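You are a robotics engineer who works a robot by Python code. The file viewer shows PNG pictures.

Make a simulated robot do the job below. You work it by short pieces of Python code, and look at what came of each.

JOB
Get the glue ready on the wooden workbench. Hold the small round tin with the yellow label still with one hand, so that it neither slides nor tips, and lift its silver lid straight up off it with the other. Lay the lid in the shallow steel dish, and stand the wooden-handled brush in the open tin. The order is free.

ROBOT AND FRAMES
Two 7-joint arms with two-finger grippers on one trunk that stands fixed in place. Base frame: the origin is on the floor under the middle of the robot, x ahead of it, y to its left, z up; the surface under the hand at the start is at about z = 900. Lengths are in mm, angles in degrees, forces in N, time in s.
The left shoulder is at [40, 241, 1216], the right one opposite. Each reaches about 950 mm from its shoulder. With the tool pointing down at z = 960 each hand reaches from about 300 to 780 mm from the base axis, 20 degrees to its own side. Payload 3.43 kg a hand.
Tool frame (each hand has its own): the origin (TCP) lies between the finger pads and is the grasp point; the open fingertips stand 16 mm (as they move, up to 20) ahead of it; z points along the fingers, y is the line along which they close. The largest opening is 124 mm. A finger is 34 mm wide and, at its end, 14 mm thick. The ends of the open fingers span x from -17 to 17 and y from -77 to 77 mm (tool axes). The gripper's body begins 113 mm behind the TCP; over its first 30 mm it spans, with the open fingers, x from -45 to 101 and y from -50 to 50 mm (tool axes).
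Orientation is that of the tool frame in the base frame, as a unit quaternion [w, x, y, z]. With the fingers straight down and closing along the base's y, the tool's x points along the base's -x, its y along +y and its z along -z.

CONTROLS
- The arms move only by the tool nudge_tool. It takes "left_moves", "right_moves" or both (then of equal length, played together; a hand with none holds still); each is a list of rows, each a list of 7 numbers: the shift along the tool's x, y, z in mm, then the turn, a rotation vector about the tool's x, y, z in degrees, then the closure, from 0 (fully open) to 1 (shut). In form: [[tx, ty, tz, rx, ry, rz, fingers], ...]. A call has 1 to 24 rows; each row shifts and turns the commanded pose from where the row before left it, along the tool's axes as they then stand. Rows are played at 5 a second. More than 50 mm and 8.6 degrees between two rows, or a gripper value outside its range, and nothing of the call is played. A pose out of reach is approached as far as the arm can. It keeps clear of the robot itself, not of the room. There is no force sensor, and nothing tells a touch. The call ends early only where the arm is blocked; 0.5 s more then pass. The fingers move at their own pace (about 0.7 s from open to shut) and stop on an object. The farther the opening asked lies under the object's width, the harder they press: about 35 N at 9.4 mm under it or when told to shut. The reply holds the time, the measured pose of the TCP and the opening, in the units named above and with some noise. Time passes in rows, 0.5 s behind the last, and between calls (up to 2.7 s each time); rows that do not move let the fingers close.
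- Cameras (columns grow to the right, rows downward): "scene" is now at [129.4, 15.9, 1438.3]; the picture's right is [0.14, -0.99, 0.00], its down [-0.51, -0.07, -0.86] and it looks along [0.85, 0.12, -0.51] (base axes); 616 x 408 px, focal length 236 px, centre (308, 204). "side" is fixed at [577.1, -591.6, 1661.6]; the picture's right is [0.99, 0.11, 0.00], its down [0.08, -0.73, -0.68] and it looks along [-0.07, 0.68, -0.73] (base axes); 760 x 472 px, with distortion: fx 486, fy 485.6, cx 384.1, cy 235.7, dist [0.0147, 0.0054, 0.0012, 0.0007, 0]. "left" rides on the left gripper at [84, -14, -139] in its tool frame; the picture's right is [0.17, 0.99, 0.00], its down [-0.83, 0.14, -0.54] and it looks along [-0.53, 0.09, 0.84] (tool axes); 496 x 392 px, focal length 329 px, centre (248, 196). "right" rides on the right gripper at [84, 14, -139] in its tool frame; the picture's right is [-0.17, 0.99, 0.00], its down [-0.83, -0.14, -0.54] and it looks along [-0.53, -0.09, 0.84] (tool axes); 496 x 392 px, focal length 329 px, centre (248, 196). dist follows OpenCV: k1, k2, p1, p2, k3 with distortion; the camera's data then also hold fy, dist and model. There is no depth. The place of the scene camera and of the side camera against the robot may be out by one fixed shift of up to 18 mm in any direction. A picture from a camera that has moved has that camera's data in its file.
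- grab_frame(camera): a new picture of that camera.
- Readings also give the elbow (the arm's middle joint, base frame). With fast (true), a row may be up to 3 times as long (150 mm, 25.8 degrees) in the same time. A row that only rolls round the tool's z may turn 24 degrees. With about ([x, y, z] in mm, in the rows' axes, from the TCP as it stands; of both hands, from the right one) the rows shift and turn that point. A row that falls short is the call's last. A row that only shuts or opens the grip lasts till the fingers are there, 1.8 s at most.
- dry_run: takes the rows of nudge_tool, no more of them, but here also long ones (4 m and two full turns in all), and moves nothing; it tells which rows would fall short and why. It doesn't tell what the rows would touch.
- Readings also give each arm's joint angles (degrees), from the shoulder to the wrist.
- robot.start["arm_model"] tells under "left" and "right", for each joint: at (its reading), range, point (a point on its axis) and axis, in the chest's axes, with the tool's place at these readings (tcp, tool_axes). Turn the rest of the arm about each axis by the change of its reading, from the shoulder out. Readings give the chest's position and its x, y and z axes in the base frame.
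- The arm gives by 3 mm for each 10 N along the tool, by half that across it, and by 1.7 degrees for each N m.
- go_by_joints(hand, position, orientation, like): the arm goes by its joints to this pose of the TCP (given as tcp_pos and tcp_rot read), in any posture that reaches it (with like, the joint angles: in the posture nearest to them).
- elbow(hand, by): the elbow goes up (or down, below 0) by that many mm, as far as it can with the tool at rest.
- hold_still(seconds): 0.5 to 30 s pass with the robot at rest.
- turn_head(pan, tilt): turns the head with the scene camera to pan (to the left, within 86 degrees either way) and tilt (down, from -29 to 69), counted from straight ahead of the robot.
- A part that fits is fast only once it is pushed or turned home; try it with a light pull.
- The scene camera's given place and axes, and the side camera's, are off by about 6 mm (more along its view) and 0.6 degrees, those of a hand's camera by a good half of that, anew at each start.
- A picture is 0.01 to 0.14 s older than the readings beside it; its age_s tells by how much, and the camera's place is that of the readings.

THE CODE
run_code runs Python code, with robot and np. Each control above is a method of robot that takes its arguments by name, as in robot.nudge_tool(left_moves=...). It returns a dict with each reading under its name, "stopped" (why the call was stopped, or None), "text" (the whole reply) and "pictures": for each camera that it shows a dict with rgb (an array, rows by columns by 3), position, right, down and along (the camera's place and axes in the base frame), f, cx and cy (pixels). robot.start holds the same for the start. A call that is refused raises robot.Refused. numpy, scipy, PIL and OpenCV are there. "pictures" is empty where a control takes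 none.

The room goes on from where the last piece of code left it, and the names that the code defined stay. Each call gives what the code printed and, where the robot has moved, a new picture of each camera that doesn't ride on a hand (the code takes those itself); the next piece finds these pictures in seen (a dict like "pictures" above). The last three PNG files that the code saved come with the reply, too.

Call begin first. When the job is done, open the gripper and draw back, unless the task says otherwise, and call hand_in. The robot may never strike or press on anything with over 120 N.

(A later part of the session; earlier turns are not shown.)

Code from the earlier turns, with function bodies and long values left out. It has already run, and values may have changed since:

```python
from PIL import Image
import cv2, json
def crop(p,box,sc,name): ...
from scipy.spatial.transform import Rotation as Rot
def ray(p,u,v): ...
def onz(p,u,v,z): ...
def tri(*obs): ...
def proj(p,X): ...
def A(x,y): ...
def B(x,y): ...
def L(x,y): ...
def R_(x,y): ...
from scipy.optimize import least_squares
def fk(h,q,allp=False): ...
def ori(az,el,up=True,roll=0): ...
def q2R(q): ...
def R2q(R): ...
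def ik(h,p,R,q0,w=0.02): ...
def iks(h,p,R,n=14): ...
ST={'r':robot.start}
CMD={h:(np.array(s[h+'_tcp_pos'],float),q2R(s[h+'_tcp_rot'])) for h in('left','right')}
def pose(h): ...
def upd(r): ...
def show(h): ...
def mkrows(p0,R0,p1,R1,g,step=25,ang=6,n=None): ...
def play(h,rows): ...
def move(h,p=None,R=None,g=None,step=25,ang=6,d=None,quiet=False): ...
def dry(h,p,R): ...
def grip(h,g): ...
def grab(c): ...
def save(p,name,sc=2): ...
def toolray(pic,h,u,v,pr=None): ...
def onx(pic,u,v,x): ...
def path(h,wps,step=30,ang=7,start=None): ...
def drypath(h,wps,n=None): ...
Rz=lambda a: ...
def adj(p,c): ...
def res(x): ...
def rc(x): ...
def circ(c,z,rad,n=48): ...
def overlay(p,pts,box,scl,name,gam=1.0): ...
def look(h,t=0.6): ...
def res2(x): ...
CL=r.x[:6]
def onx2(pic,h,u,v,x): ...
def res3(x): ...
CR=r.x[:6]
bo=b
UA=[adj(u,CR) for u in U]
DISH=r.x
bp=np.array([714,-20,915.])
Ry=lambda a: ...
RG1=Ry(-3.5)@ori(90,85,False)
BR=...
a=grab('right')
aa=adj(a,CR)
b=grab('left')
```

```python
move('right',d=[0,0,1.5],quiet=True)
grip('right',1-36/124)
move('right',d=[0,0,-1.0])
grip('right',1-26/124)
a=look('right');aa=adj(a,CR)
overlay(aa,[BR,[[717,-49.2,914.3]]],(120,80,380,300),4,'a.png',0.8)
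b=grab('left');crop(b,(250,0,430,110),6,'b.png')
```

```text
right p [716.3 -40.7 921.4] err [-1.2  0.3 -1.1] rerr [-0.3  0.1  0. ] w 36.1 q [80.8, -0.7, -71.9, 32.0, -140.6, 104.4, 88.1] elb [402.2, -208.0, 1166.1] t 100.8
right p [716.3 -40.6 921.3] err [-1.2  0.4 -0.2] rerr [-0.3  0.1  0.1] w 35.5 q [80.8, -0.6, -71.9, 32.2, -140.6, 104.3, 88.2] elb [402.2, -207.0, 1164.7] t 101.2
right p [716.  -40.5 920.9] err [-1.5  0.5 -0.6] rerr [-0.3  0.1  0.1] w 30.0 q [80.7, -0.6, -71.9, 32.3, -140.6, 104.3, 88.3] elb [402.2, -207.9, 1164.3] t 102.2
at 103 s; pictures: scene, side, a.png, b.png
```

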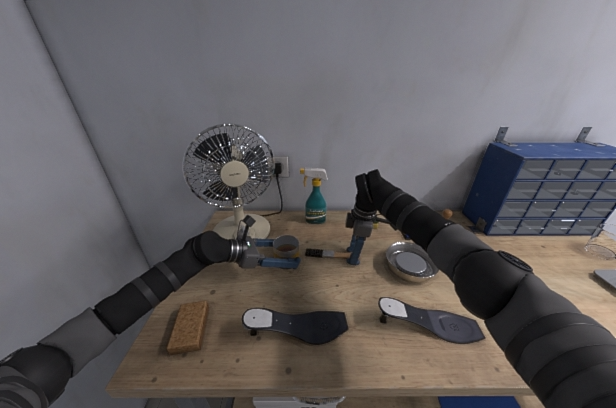

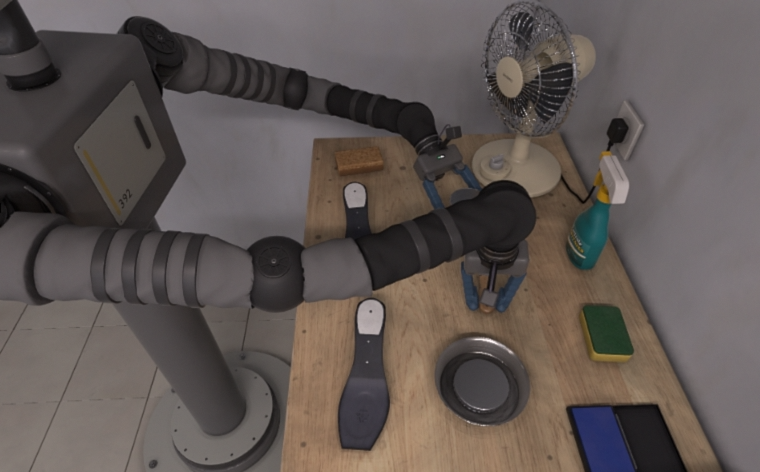

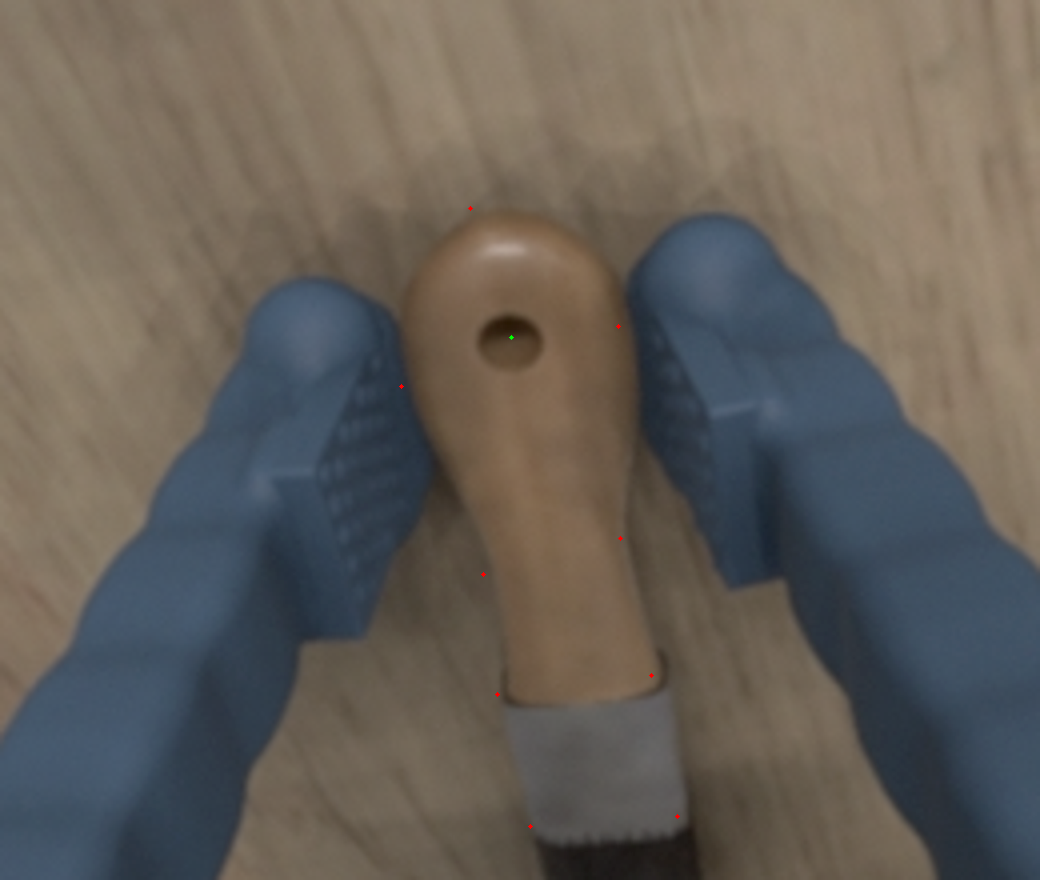

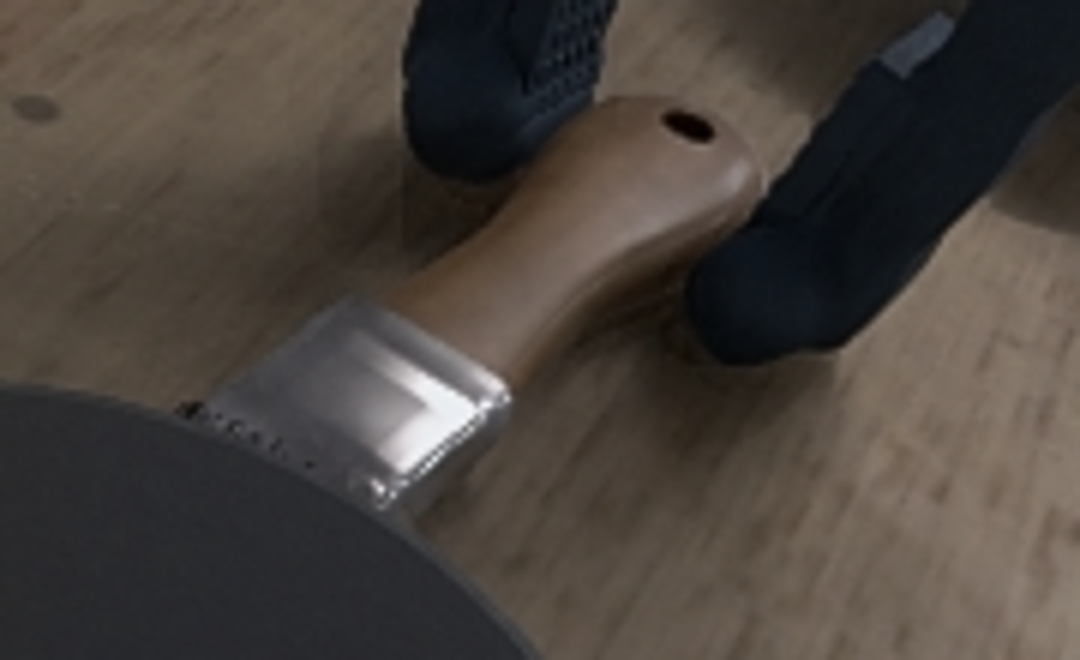

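```python
move('right',d=[0,0,3])
move('right',d=[-8,-25,0],step=8)
move('right',d=[-40,0,0],step=10)
move('right',d=[0,0,-1.5])
grip('right',1-42/124)
move('right',d=[0,0,30],step=10)
RG2=ori(90,90,False)
move('right',[669,-25,955],RG2,step=15)
a=look('right');aa=adj(a,CR)
overlay(aa,[BR+[-49,-25,0],[[717-49,-49.2-25,914.3]]],(100,20,400,330),3,'a.png',0.8)
```

```text
right p [716.9 -39.9 922.6] err [-0.6  1.1 -1.9] rerr [-0.3  0.1  0.1] w 30.0 q [81.0, -0.8, -72.0, 32.0, -140.5, 104.5, 88.0] elb [404.4, -209.1, 1169.6] t 104.2
right p [708.9 -64.5 924. ] err [-0.6  1.5 -0.5] rerr [-0.2  0.2  0.2] w 30.0 q [79.7, 5.8, -72.4, 42.1, -140.6, 106.2, 90.5] elb [404.7, -245.5, 1156.4] t 105.5
right p [670.4 -64.6 924.8] err [0.9 1.4 0.3] rerr [-0.1  0.1  0.2] w 26.0 q [77.3, 13.2, -73.0, 60.4, -141.9, 109.3, 99.3] elb [397.7, -297.1, 1144.0] t 106.9
right p [670.2 -64.7 924.8] err [0.7 1.3 1.8] rerr [-0.   0.1  0.1] w 26.0 q [77.3, 13.2, -73.0, 60.3, -141.8, 109.3, 99.2] elb [397.7, -297.1, 1144.0] t 107.2
right p [668.2 -64.7 922. ] err [-1.3  1.3 -1. ] rerr [-0.2 -0.3  0.2] w 41.8 q [76.9, 13.3, -72.7, 60.2, -141.5, 109.0, 99.1] elb [393.6, -296.3, 1141.6] t 108.3
right p [669.  -65.5 952.3] err [-0.5  0.5 -0.7] rerr [-0.1 -0.3  0.2] w 41.8 q [79.7, 13.9, -73.0, 61.3, -140.7, 111.6, 98.6] elb [398.4, -301.2, 1159.8] t 109.4
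right p [667.5 -25.8 955.1] err [-1.5 -0.8  0.1] rerr [-0.1 -0.1 -0. ] w 41.8 q [83.7, 3.4, -78.1, 48.0, -140.8, 115.6, 95.0] elb [406.6, -230.5, 1181.5] t 110.5
at 111 s; pictures: scene, side, a.png
```

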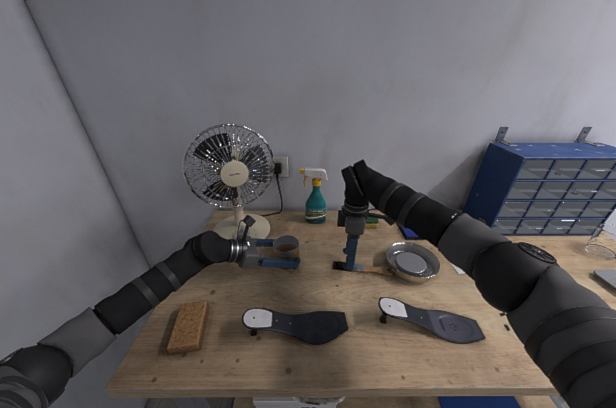

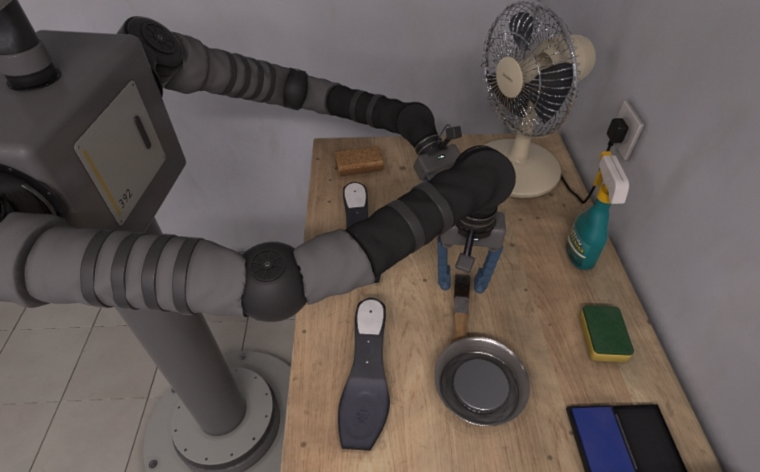

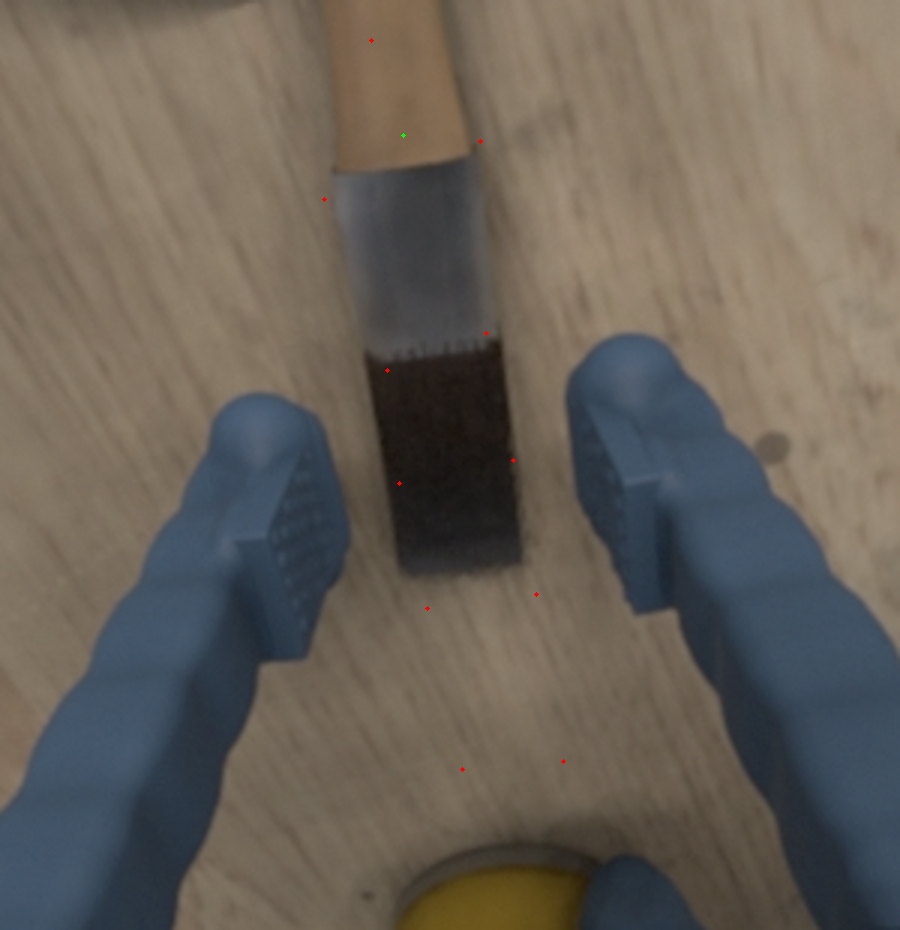

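```python
move('right',[670,-95,1000],RG2,step=20)
a=look('right');aa=adj(a,CR)
overlay(aa,[circ(DISH,DISH[2],DISH[3])],(0,0,496,392),2,'a.png',0.8)
b=grab('left');crop(b,(250,0,496,160),4,'b.png')
c=grab('scene');crop(c,(320,220,460,300),8,'c.png')
```

```text
right p [670.1 -92.9 999.6] err [ 0.1  2.1 -0.4] rerr [-0.2 -0.2  0.2] w 41.8 q [87.7, 12.7, -79.3, 55.3, -138.4, 120.1, 91.0] elb [403.1, -293.7, 1206.8] t 112.8
at 113 s; pictures: scene, side, a.png, b.png, c.png
```

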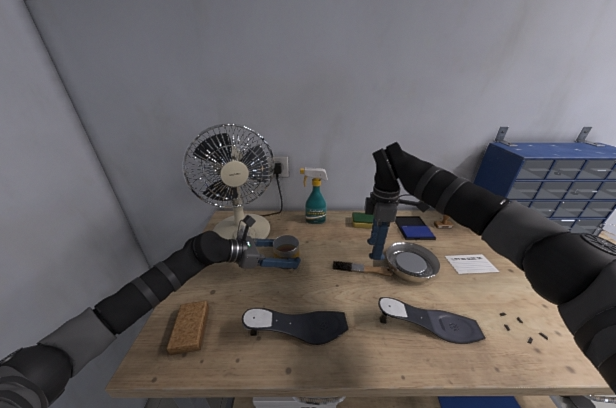

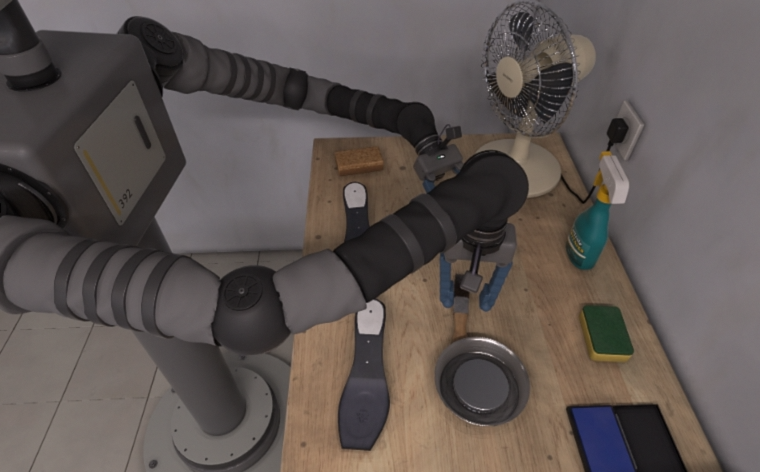

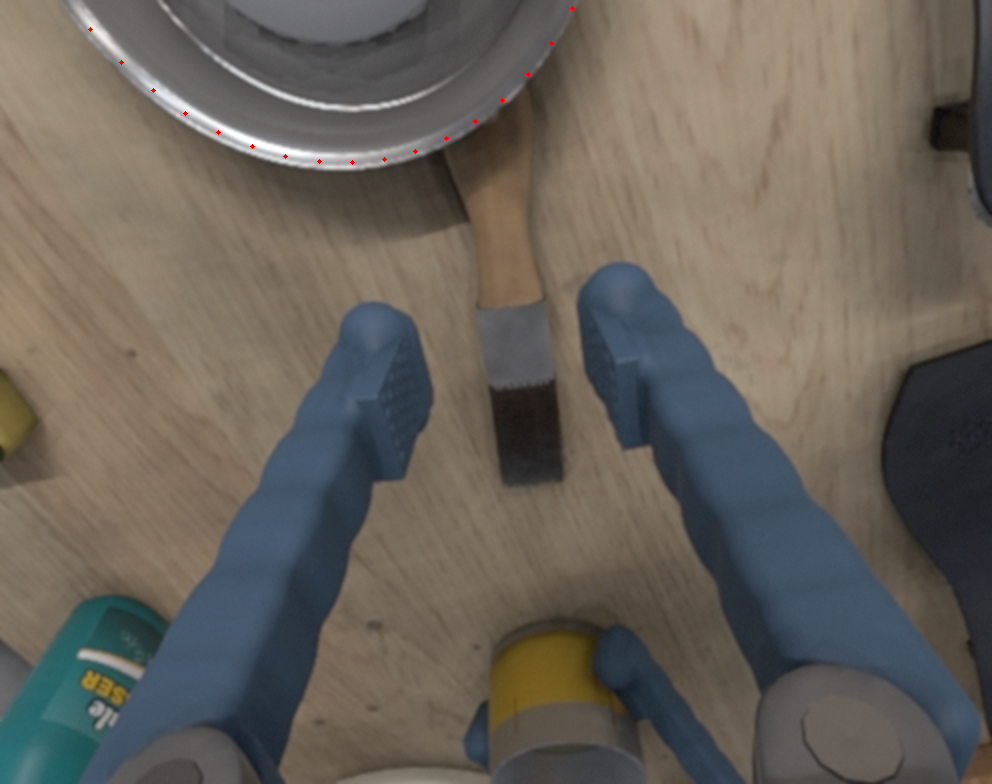

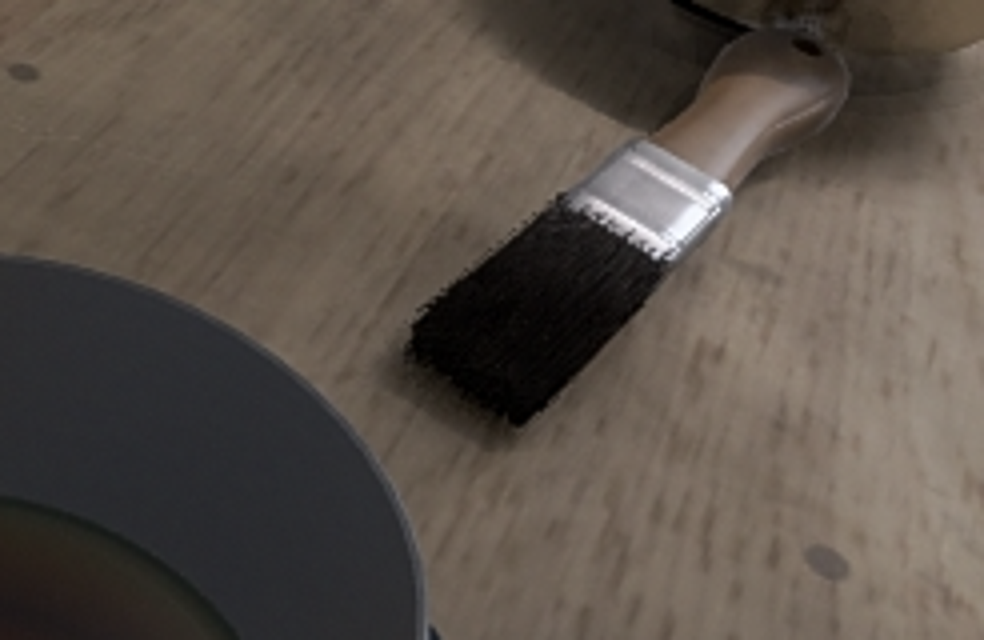

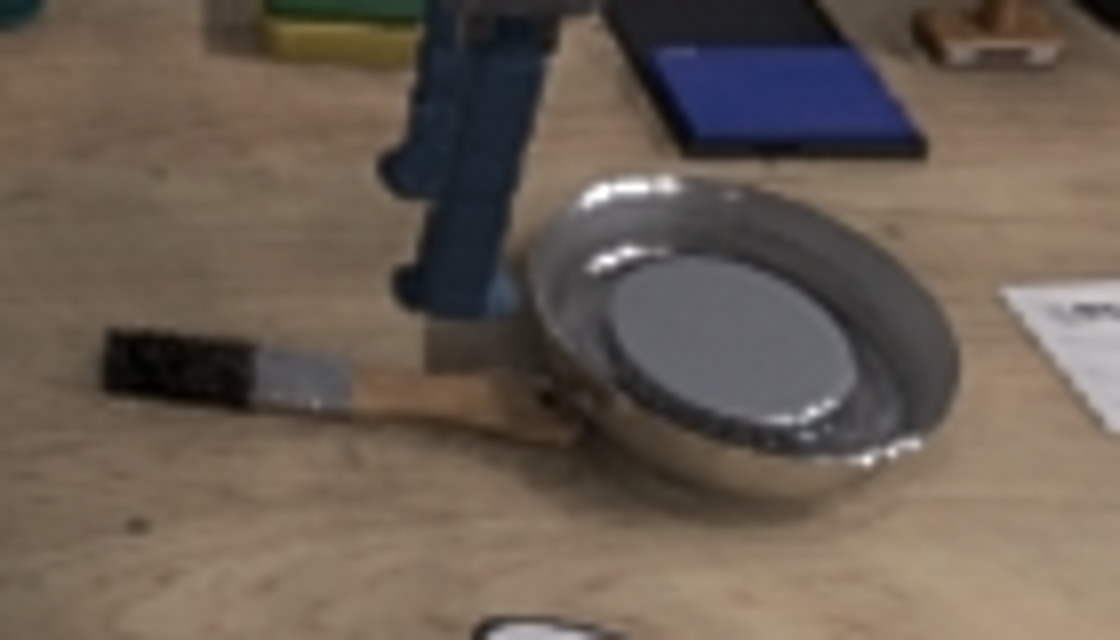

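```python
def topview(c,x0,x1,y0,y1,z,s=5):
    xs=np.arange(x1,x0,-1/s);ys=np.arange(y1,y0,-1/s)
    X,Y=np.meshgrid(xs,ys,indexing='ij')
    uv=proj(c,np.stack([X.ravel(),Y.ravel(),np.full(X.size,z)],1)).astype(np.float32)
    im=cv2.remap(c['rgb'],uv[:,0].reshape(X.shape)-0.5,uv[:,1].reshape(X.shape)-0.5,cv2.INTER_CUBIC)
    for x in range(int(np.ceil(x0/10))*10,int(x1),10):
        for y in range(int(np.ceil(y0/10))*10,int(y1),10):
            cv2.circle(im,(int((y1-y)*s),int((x1-x)*s)),1,(255,0,0),-1)
        cv2.putText(im,str(x),(0,int((x1-x)*s)),0,0.4,(255,255,0))
    for y in range(int(np.ceil(y0/20))*20,int(y1),20):cv2.putText(im,str(y),(int((y1-y)*s),10),0,0.4,(255,255,0))
    return im
i1=topview(aa,630,710,-170,40,907,6);i2=topview(UA[3],680,760,-80,130,907,6)
Image.fromarray(np.vstack([i1,i2])).save('a.png')
```

```text
at 113 s; pictures: a.png
```

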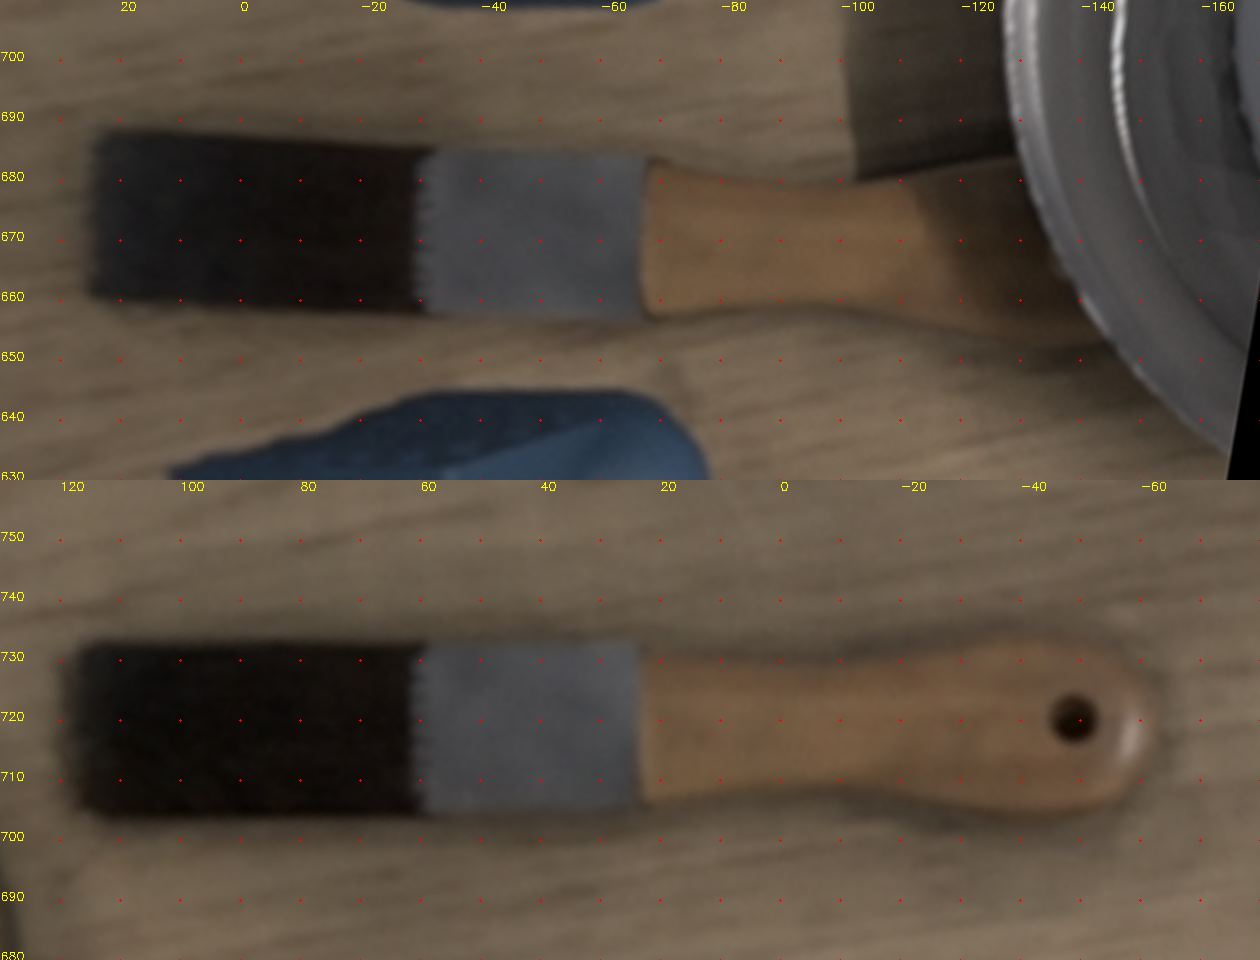

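```python
RG2=ori(87.6,90,False)
move('right',[669.5,-92.5,945],RG2,g=1-38/124,step=15)
move('right',[669.5,-92.5,925],RG2,step=7)
for i in range(5):
    move('right',d=[0,0,-1.8],quiet=True);upd(robot.hold_still(seconds=0.5))
    pr,_=pose('right');e=pr-CMD['right'][0];print(pr,e,ST['r']['right_gripper_width'])
    if e[2]>1.0 or pr[2]<919.3:break
a=grab('right');aa=adj(a,CR)
crop(a,(120,80,380,300),4,'a.png')
b=grab('left');crop(b,(350,0,496,120),7,'b.png')
```

```text
right p [668.2 -91.3 944.7] err [-1.3  1.2 -0.3] rerr [-0.4  0.1  0.2] w 37.9 q [82.5, 12.5, -78.6, 55.5, -139.6, 115.4, 96.2] elb [401.1, -291.7, 1175.6] t 114.7
right p [669.1 -91.7 925.4] err [-0.4  0.8  0.4] rerr [-0.4  0.1  0.2] w 37.9 q [80.6, 12.2, -78.5, 54.7, -139.9, 113.3, 96.8] elb [399.1, -286.7, 1162.1] t 115.7
[669.  -91.7 921.8] [-0.5  0.8 -1.4] 37.9
[668.8 -90.7 920.2] [-0.7  1.8 -1.2] 37.9
[668.4 -92.  920.7] [-1.1  0.5  1.1] 37.5
at 119 s; pictures: scene, side, a.png, b.png
```

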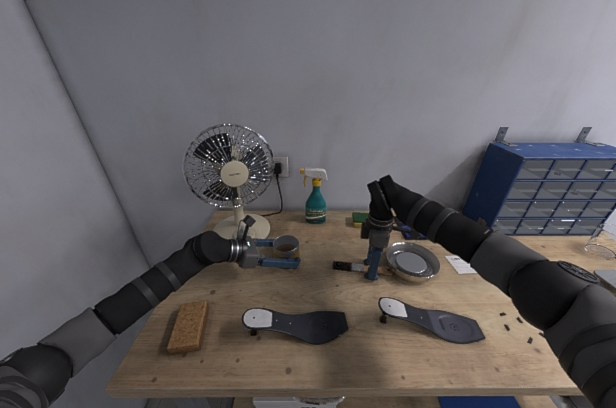

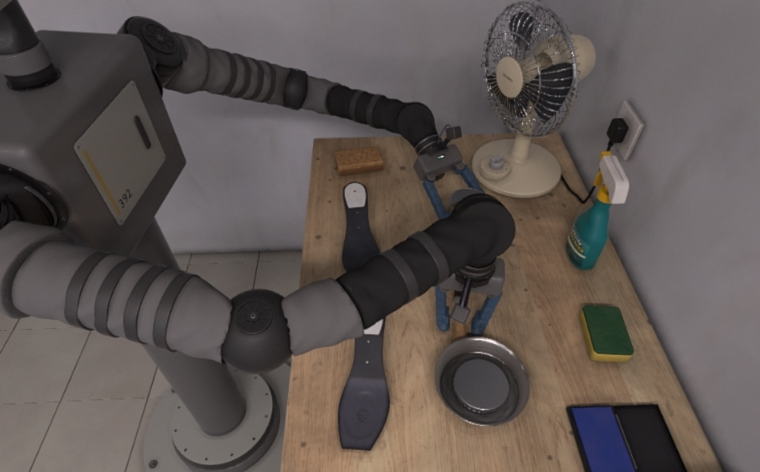

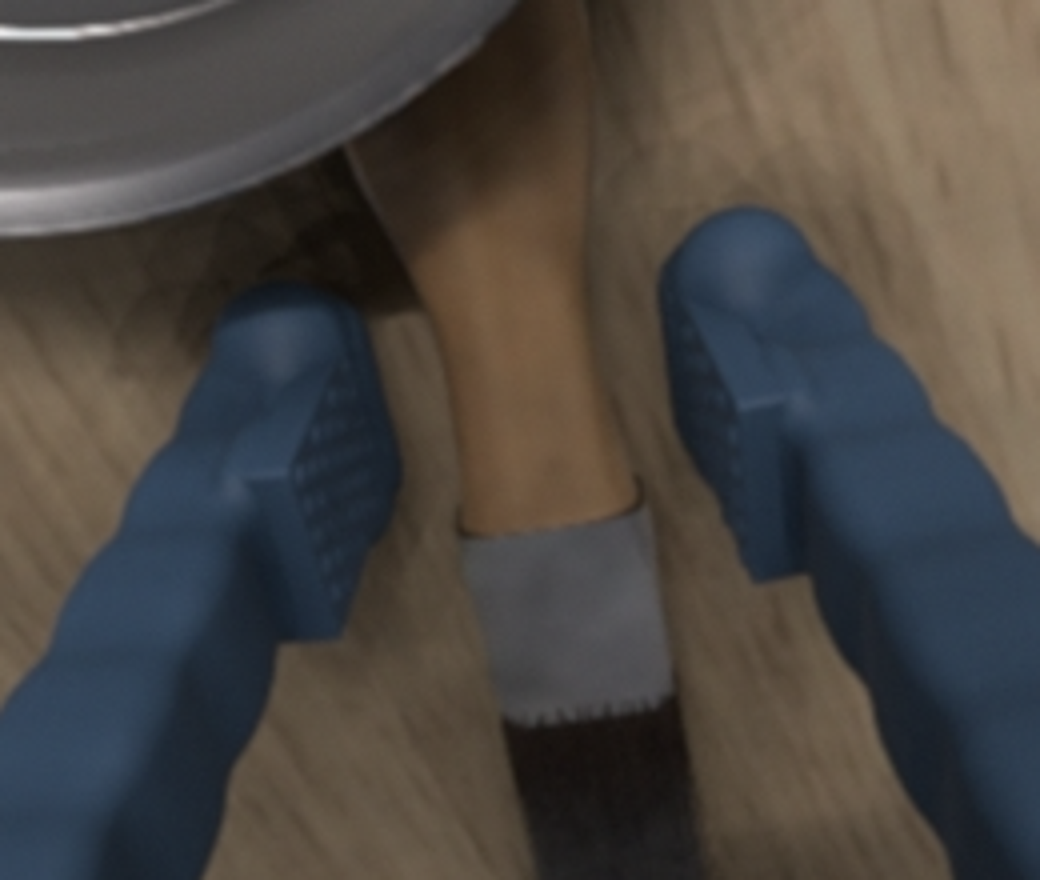

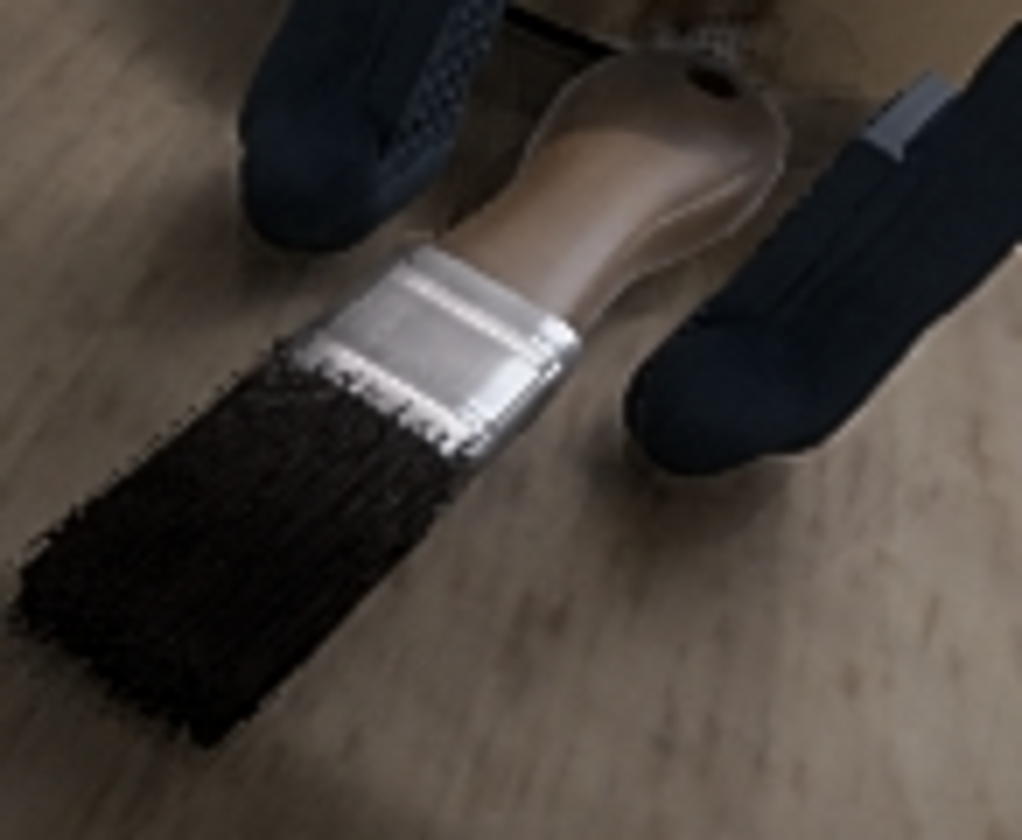

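```python
grip('right',1-28/124)
move('right',d=[0,0,-1.0])
grip('right',1-22/124)
grip('right',1-17/124)
for i in range(3):
    upd(robot.hold_still(seconds=1));print(ST['r']['right_gripper_width'],pose('right')[0])
a=grab('right');aa=adj(a,CR)
crop(a,(120,80,380,300),4,'a.png')
b=grab('left');crop(b,(350,0,496,120),7,'b.png')
```

```text
right p [668.5 -91.5 918.6] err [-1.  1. -1.] rerr [-0.2  0.   0.4] w 27.5 q [80.0, 12.4, -78.4, 55.3, -140.1, 112.6, 97.5] elb [398.2, -290.9, 1159.7] t 120.0
right p [668.7 -91.5 918.6] err [-0.8  1.  -0. ] rerr [-0.2  0.   0.4] w 27.0 q [80.0, 12.4, -78.4, 55.2, -140.1, 112.6, 97.4] elb [398.2, -290.9, 1159.7] t 120.5
right p [668.5 -91.6 917.9] err [-1.   0.9 -0.7] rerr [-0.1 -0.1  0.4] w 23.3 q [80.0, 12.3, -78.4, 55.1, -140.1, 112.4, 97.5] elb [399.9, -289.2, 1158.9] t 121.5
right p [668.5 -91.6 917.8] err [-1.   0.9 -0.8] rerr [-0.1 -0.1  0.4] w 23.3 q [80.0, 12.4, -78.3, 55.2, -140.2, 112.4, 97.6] elb [399.9, -289.2, 1158.9] t 122.5
23.3 [668.5 -91.6 917.8]
23.3 [668.5 -91.6 917.8]
23.3 [668.5 -91.6 917.8]
at 126 s; pictures: scene, side, a.png, b.png
```

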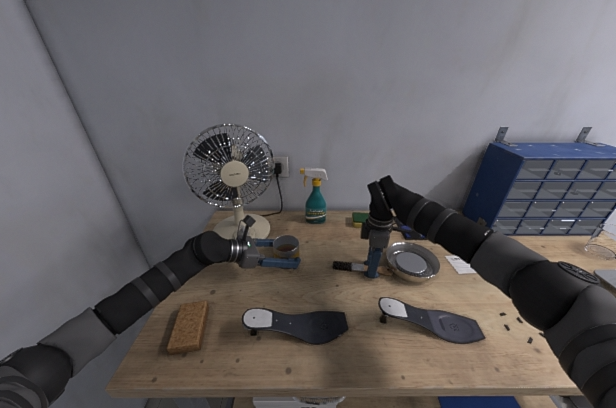

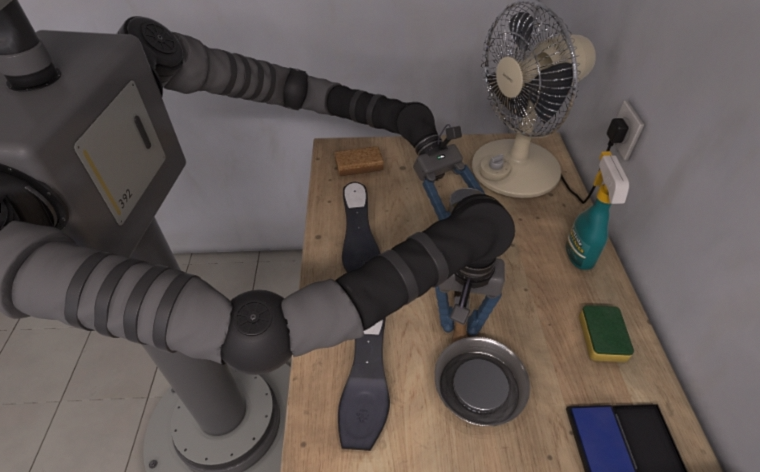

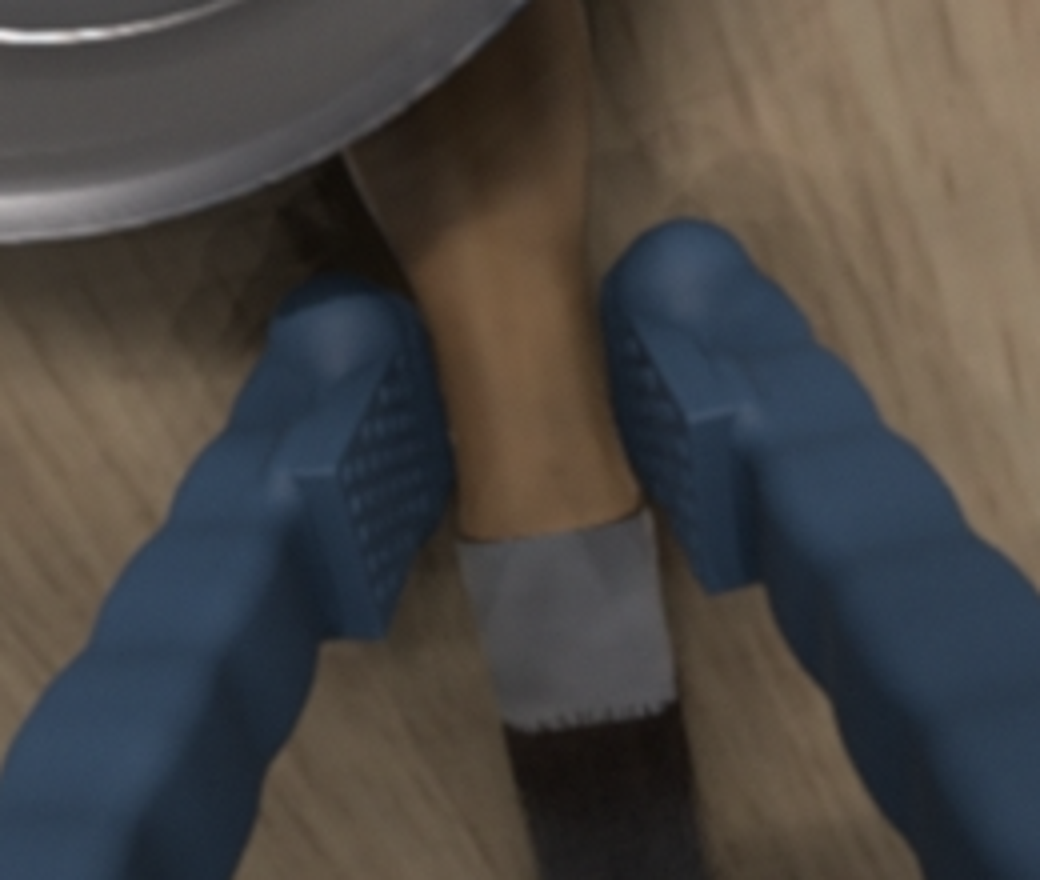

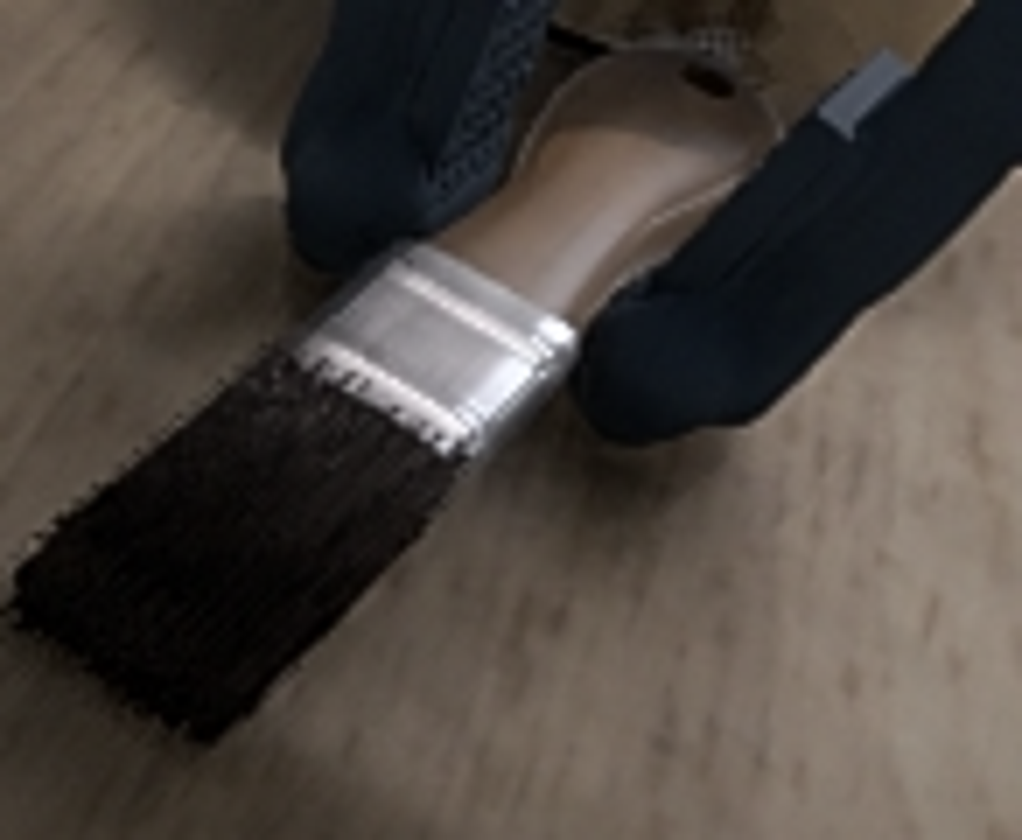

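```python
aref=a
move('right',d=[0,3,3.5])
move('right',d=[0,24,2],step=6)
move('right',d=[0,0,5],step=3)
a1=look('right')
for i in range(3):
    upd(robot.hold_still(seconds=2));print(ST['r']['right_gripper_width'],pose('right')[0])
a=grab('right');aa=adj(a,CR)
def cc(p,box,s):return np.array(Image.fromarray(p['rgb']).crop(box).resize(((box[2]-box[0])*s,(box[3]-box[1])*s),Image.BICUBIC))
Image.fromarray(np.hstack([cc(x,(190,20,330,360),3) for x in (aref,a1,a)])).save('a.png')
b=grab('left');crop(b,(320,0,496,140),6,'b.png')
```

```text
right p [668.6 -89.1 920.7] err [-0.9  0.4 -1.4] rerr [-0.2  0.   0.4] w 23.3 q [80.2, 12.0, -78.4, 55.1, -140.1, 112.6, 97.7] elb [399.9, -288.0, 1160.4] t 126.4
right p [669.9 -63.6 923.4] err [ 0.4  1.9 -0.7] rerr [-0.   0.   0.4] w 23.3 q [80.7, 8.7, -78.7, 52.2, -140.1, 112.5, 98.3] elb [403.9, -267.5, 1163.3] t 128.0
right p [669.6 -64.1 925.9] err [ 0.1  1.4 -3.2] rerr [-0.   0.   0.4] w 23.3 q [81.2, 8.8, -78.7, 52.5, -140.0, 113.0, 98.2] elb [403.7, -269.0, 1168.3] t 129.2
23.3 [668.9 -64.5 928.2]
23.3 [668.9 -64.5 928.2]
23.3 [668.9 -64.5 928.2]
at 136 s; pictures: scene, side, a.png, b.png
```

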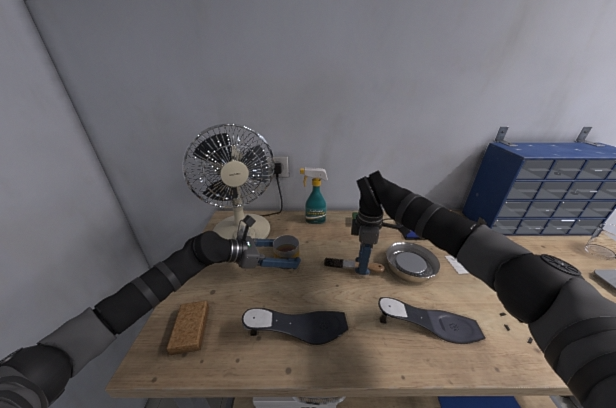

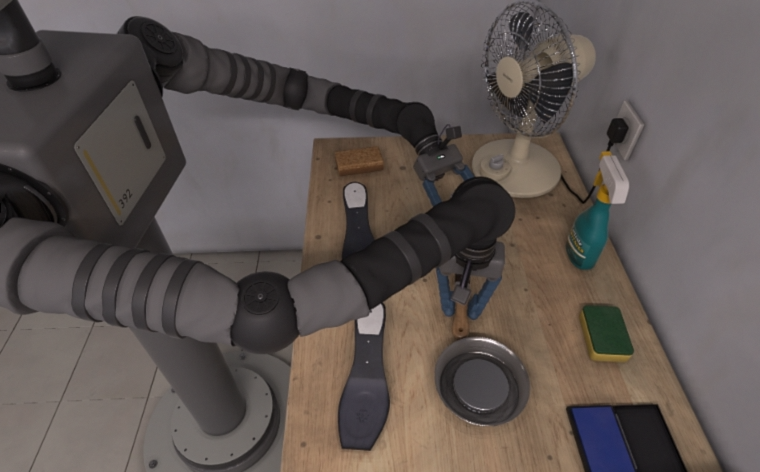

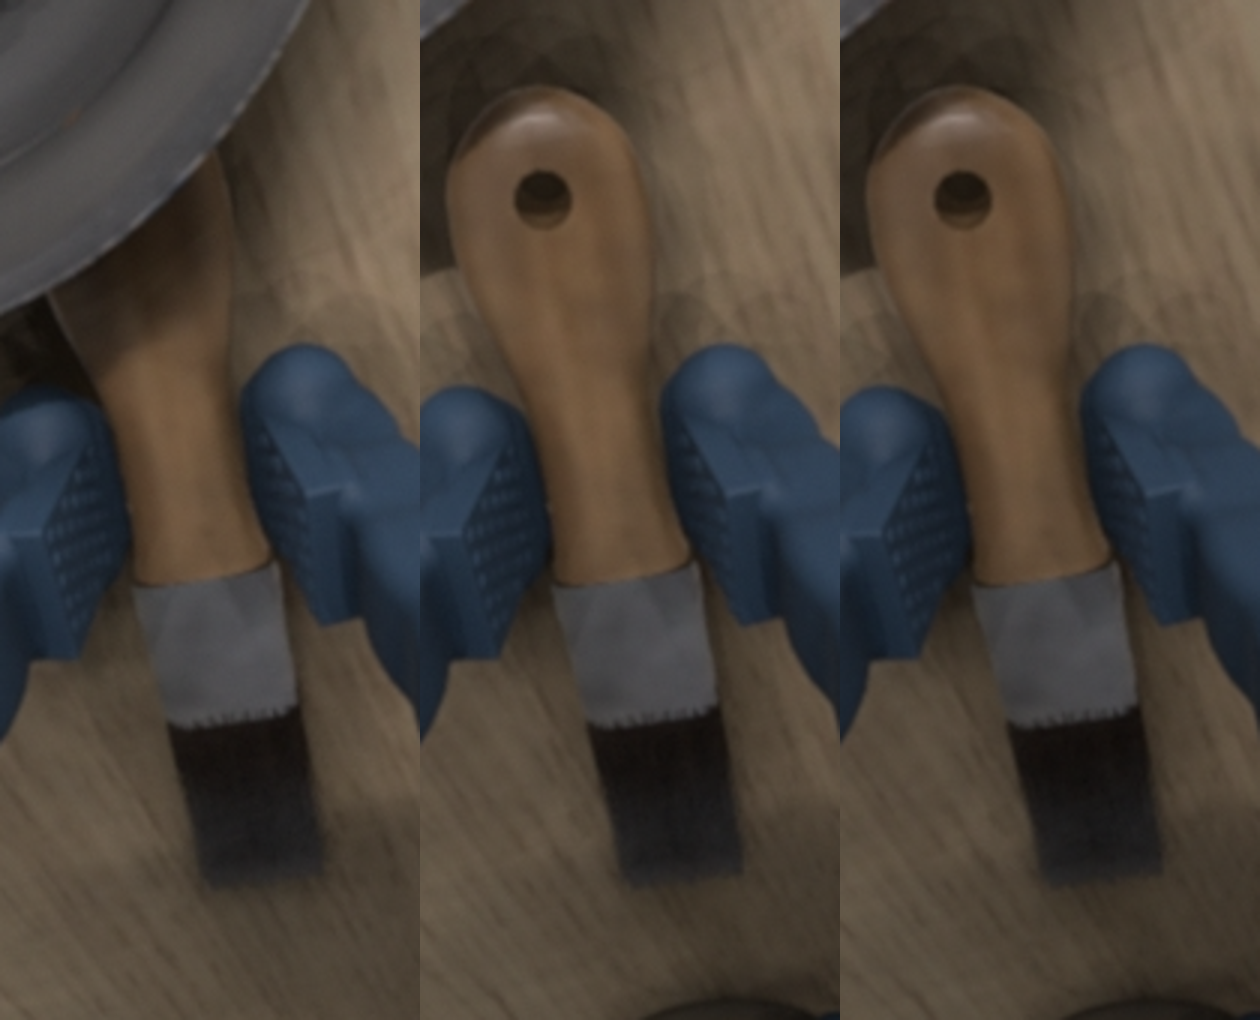

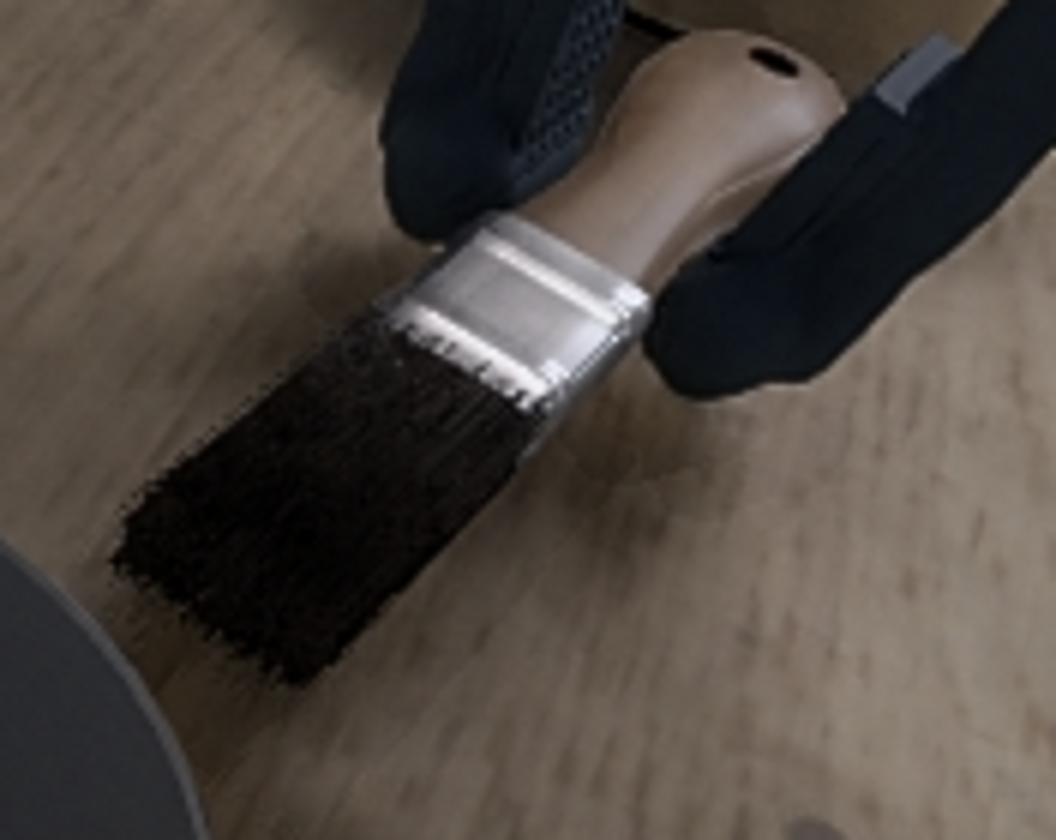

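```python
bb=adj(b,CL);p,R=pose('right')
for u,v in [((257.3,315),(320+113/6,565/6)),((297.3,311.7),(320+295/6,685/6)),((190+(963-840)/3,20+200/3),(320+774/6,62/6))]:
    X,e=tri((aa,*u),(bb,*v));print(X,R.T@(X-p),e)
TIP=np.array([-116,0,11.3])
bo2=bb
rim=[(80+208/3,385/3),(80+832/3,465/3),(80+470/3,188/3),(80+570/3,671/3)]
r=least_squares(lambda x:[np.hypot(*(onz(adj(bo,CL),u,v,x[2])[:2]-x[:2]))-40.5 for u,v in rim],[679,170,970]);print('rim',r.x,r.fun)
C=np.array([679.3,169.8])
AZ=40;f=np.array([np.cos(np.radians(AZ)),np.sin(np.radians(AZ)),0])
def place(fwd,z,el):
    R=ori(AZ,el);return np.r_[C,z]+fwd*f-R@TIP,R
wps=[([655,-60,1000],RG2),([650,-50,1010],ori(335,88)),([650,-30,1070],ori(15,55)),([650,60,1125],ori(35,15)),place(0,1000,8),place(13,902,14)]
for p_,R_2 in wps:print(np.array(p_),np.array(p_)+R_2@TIP)
drypath('right',wps)
```

```text
[687.1  51.5 913.9] [-116.8  -12.4   14.3] [2.6, 2.6]
[659.6  54.1 914.5] [-118.    15.2   13.7] [0.9, 0.9]
[ 666.9 -114.3  925.7] [49.8 -0.5  2.5] [0.5, 0.5]
rim [678.6 170.1 968.6] [-0.1 -0.1  0.1  0.1]
[ 655  -60 1000] [659.9  55.9 988.7]
[ 650  -50 1010] [545.3  -1.2 994.7]
[ 650  -30 1070] [564.5 -52.9 994.2]
[ 650   60 1125] [ 634.3   49.  1010. ]
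[ 683.1  173.  1116.4] [ 679.3  169.8 1000. ]
[ 702.4  189.1 1017.3] [689.3 178.2 902. ]
right hand would fall short: row 16, 17, 18, 19, 20, 21, 22, 23, 24 (row 16: joint 5 at its end (1 is at the shoulder); short by 26.0 mm and 12.0 degrees; another posture of the arm reaches the last pose)
at 136 s; pictures: scene, side
```

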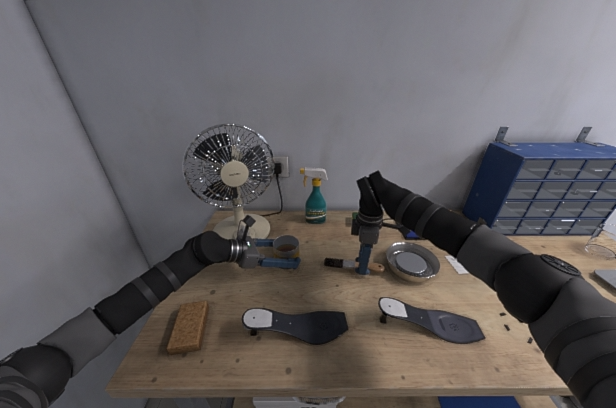

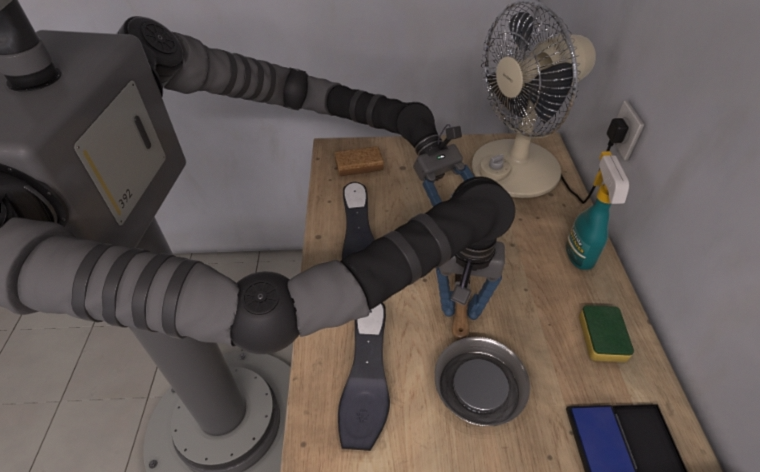

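```python
TIP=np.array([-117,0.7,12.5])
def place(fwd,z,el,az):
    f=np.array([np.cos(np.radians(az)),np.sin(np.radians(az)),0])
    R=ori(az,el);return np.r_[C,z]+fwd*f-R@TIP,R
for az in (55,65,75,85):
    wps=[([655,-60,1000],RG2),([650,-50,1010],ori(345,88)),([650,-30,1070],ori(40,55)),([660,50,1125],ori(az,18)),place(0,995,12,az),place(13,902,14,az)]
    print(az);drypath('right',wps)
    q=np.array(ST['r']['right_joint angles'])
    for p_,R_2 in wps:
        q,e=ik('right',np.array(p_,float),R_2,q)
    print(q,e,fk('right',q,True)[2][3])
```

```text
55
every row is in reach
[  59.4    8.7  -65.2   76.5 -139.    27.5    0.7] 0.005296203638911071 [ 362.4 -268.2 1040.3]
65
every row is in reach
[  58.1    6.7  -58.5   69.9 -107.2   33.4  -39.9] 0.009908231947288125 [ 360.4 -257.5 1035.4]
75
every row is in reach
[ 57.6   2.4 -49.8  60.4 -96.6  49.1 -67.8] 0.00653520952427147 [ 361.  -232.4 1035.8]
85
every row is in reach
[ 61.6  -2.  -46.2  46.6 -91.2  64.8 -88.4] 0.006658702289440527 [ 371.9 -205.6 1060.6]
at 136 s; pictures: scene, side
```

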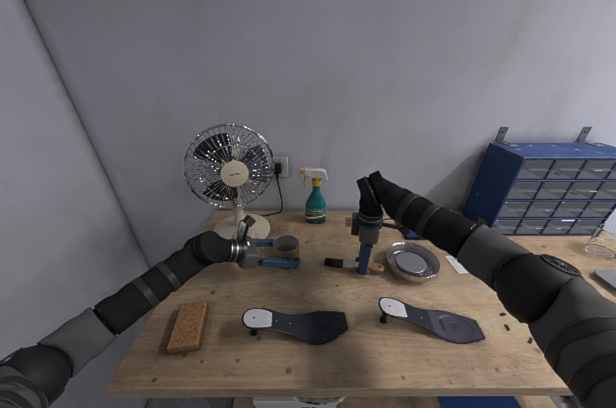

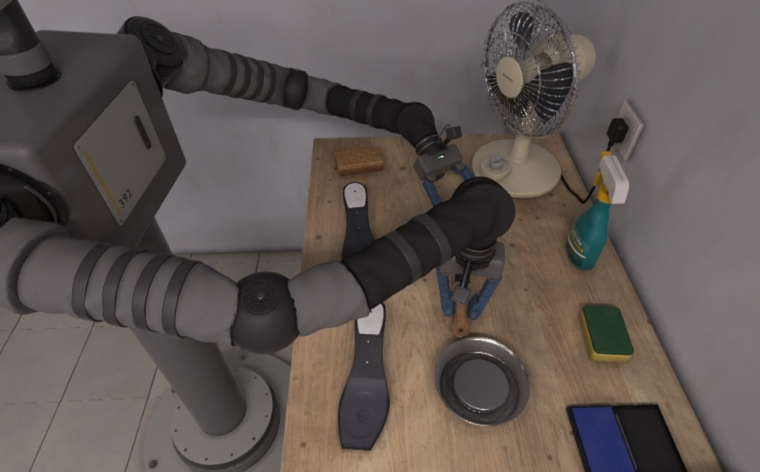

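```python
AZ=62
ok=move('right',[655,-60,1000],RG2,step=15)
ok=ok and move('right',[650,-50,1010],ori(345,88),ang=6)
ok=ok and move('right',[650,-30,1070],ori(40,55),ang=5)
ok=ok and move('right',[660,50,1125],ori(AZ,18),ang=5,step=20)
a=look('right');save(a,'a.png')
```

```text
right p [655.3 -58.6 999.8] err [ 0.3  1.4 -0.2] rerr [-0.2  0.   0.4] w 23.3 q [87.0, 10.4, -78.2, 57.7, -140.1, 121.2, 97.7] elb [407.0, -278.3, 1202.4] t 137.4
right p [ 651.2  -48.5 1008.8] err [ 1.2  1.5 -1.2] rerr [ 0.2 -0.4  0.4] w 23.3 q [93.0, 11.1, -88.7, 60.6, -126.6, 112.7, 27.9] elb [403.8, -279.7, 1235.2] t 140.5
right p [ 651.3  -30.  1070.4] err [ 1.3 -0.   0.4] rerr [0.4 0.  0.5] w 23.3 q [87.2, 30.3, -77.6, 94.5, -129.0, 81.8, 2.0] elb [373.1, -402.9, 1205.5] t 143.9
right p [ 660.7   49.3 1125. ] err [ 0.7 -0.7  0. ] rerr [-0.1  0.2  0.4] w 23.3 q [67.2, 30.6, -59.9, 95.1, -111.0, 42.9, -19.6] elb [349.2, -403.5, 1102.3] t 146.3
at 147 s; pictures: scene, side, a.png
```

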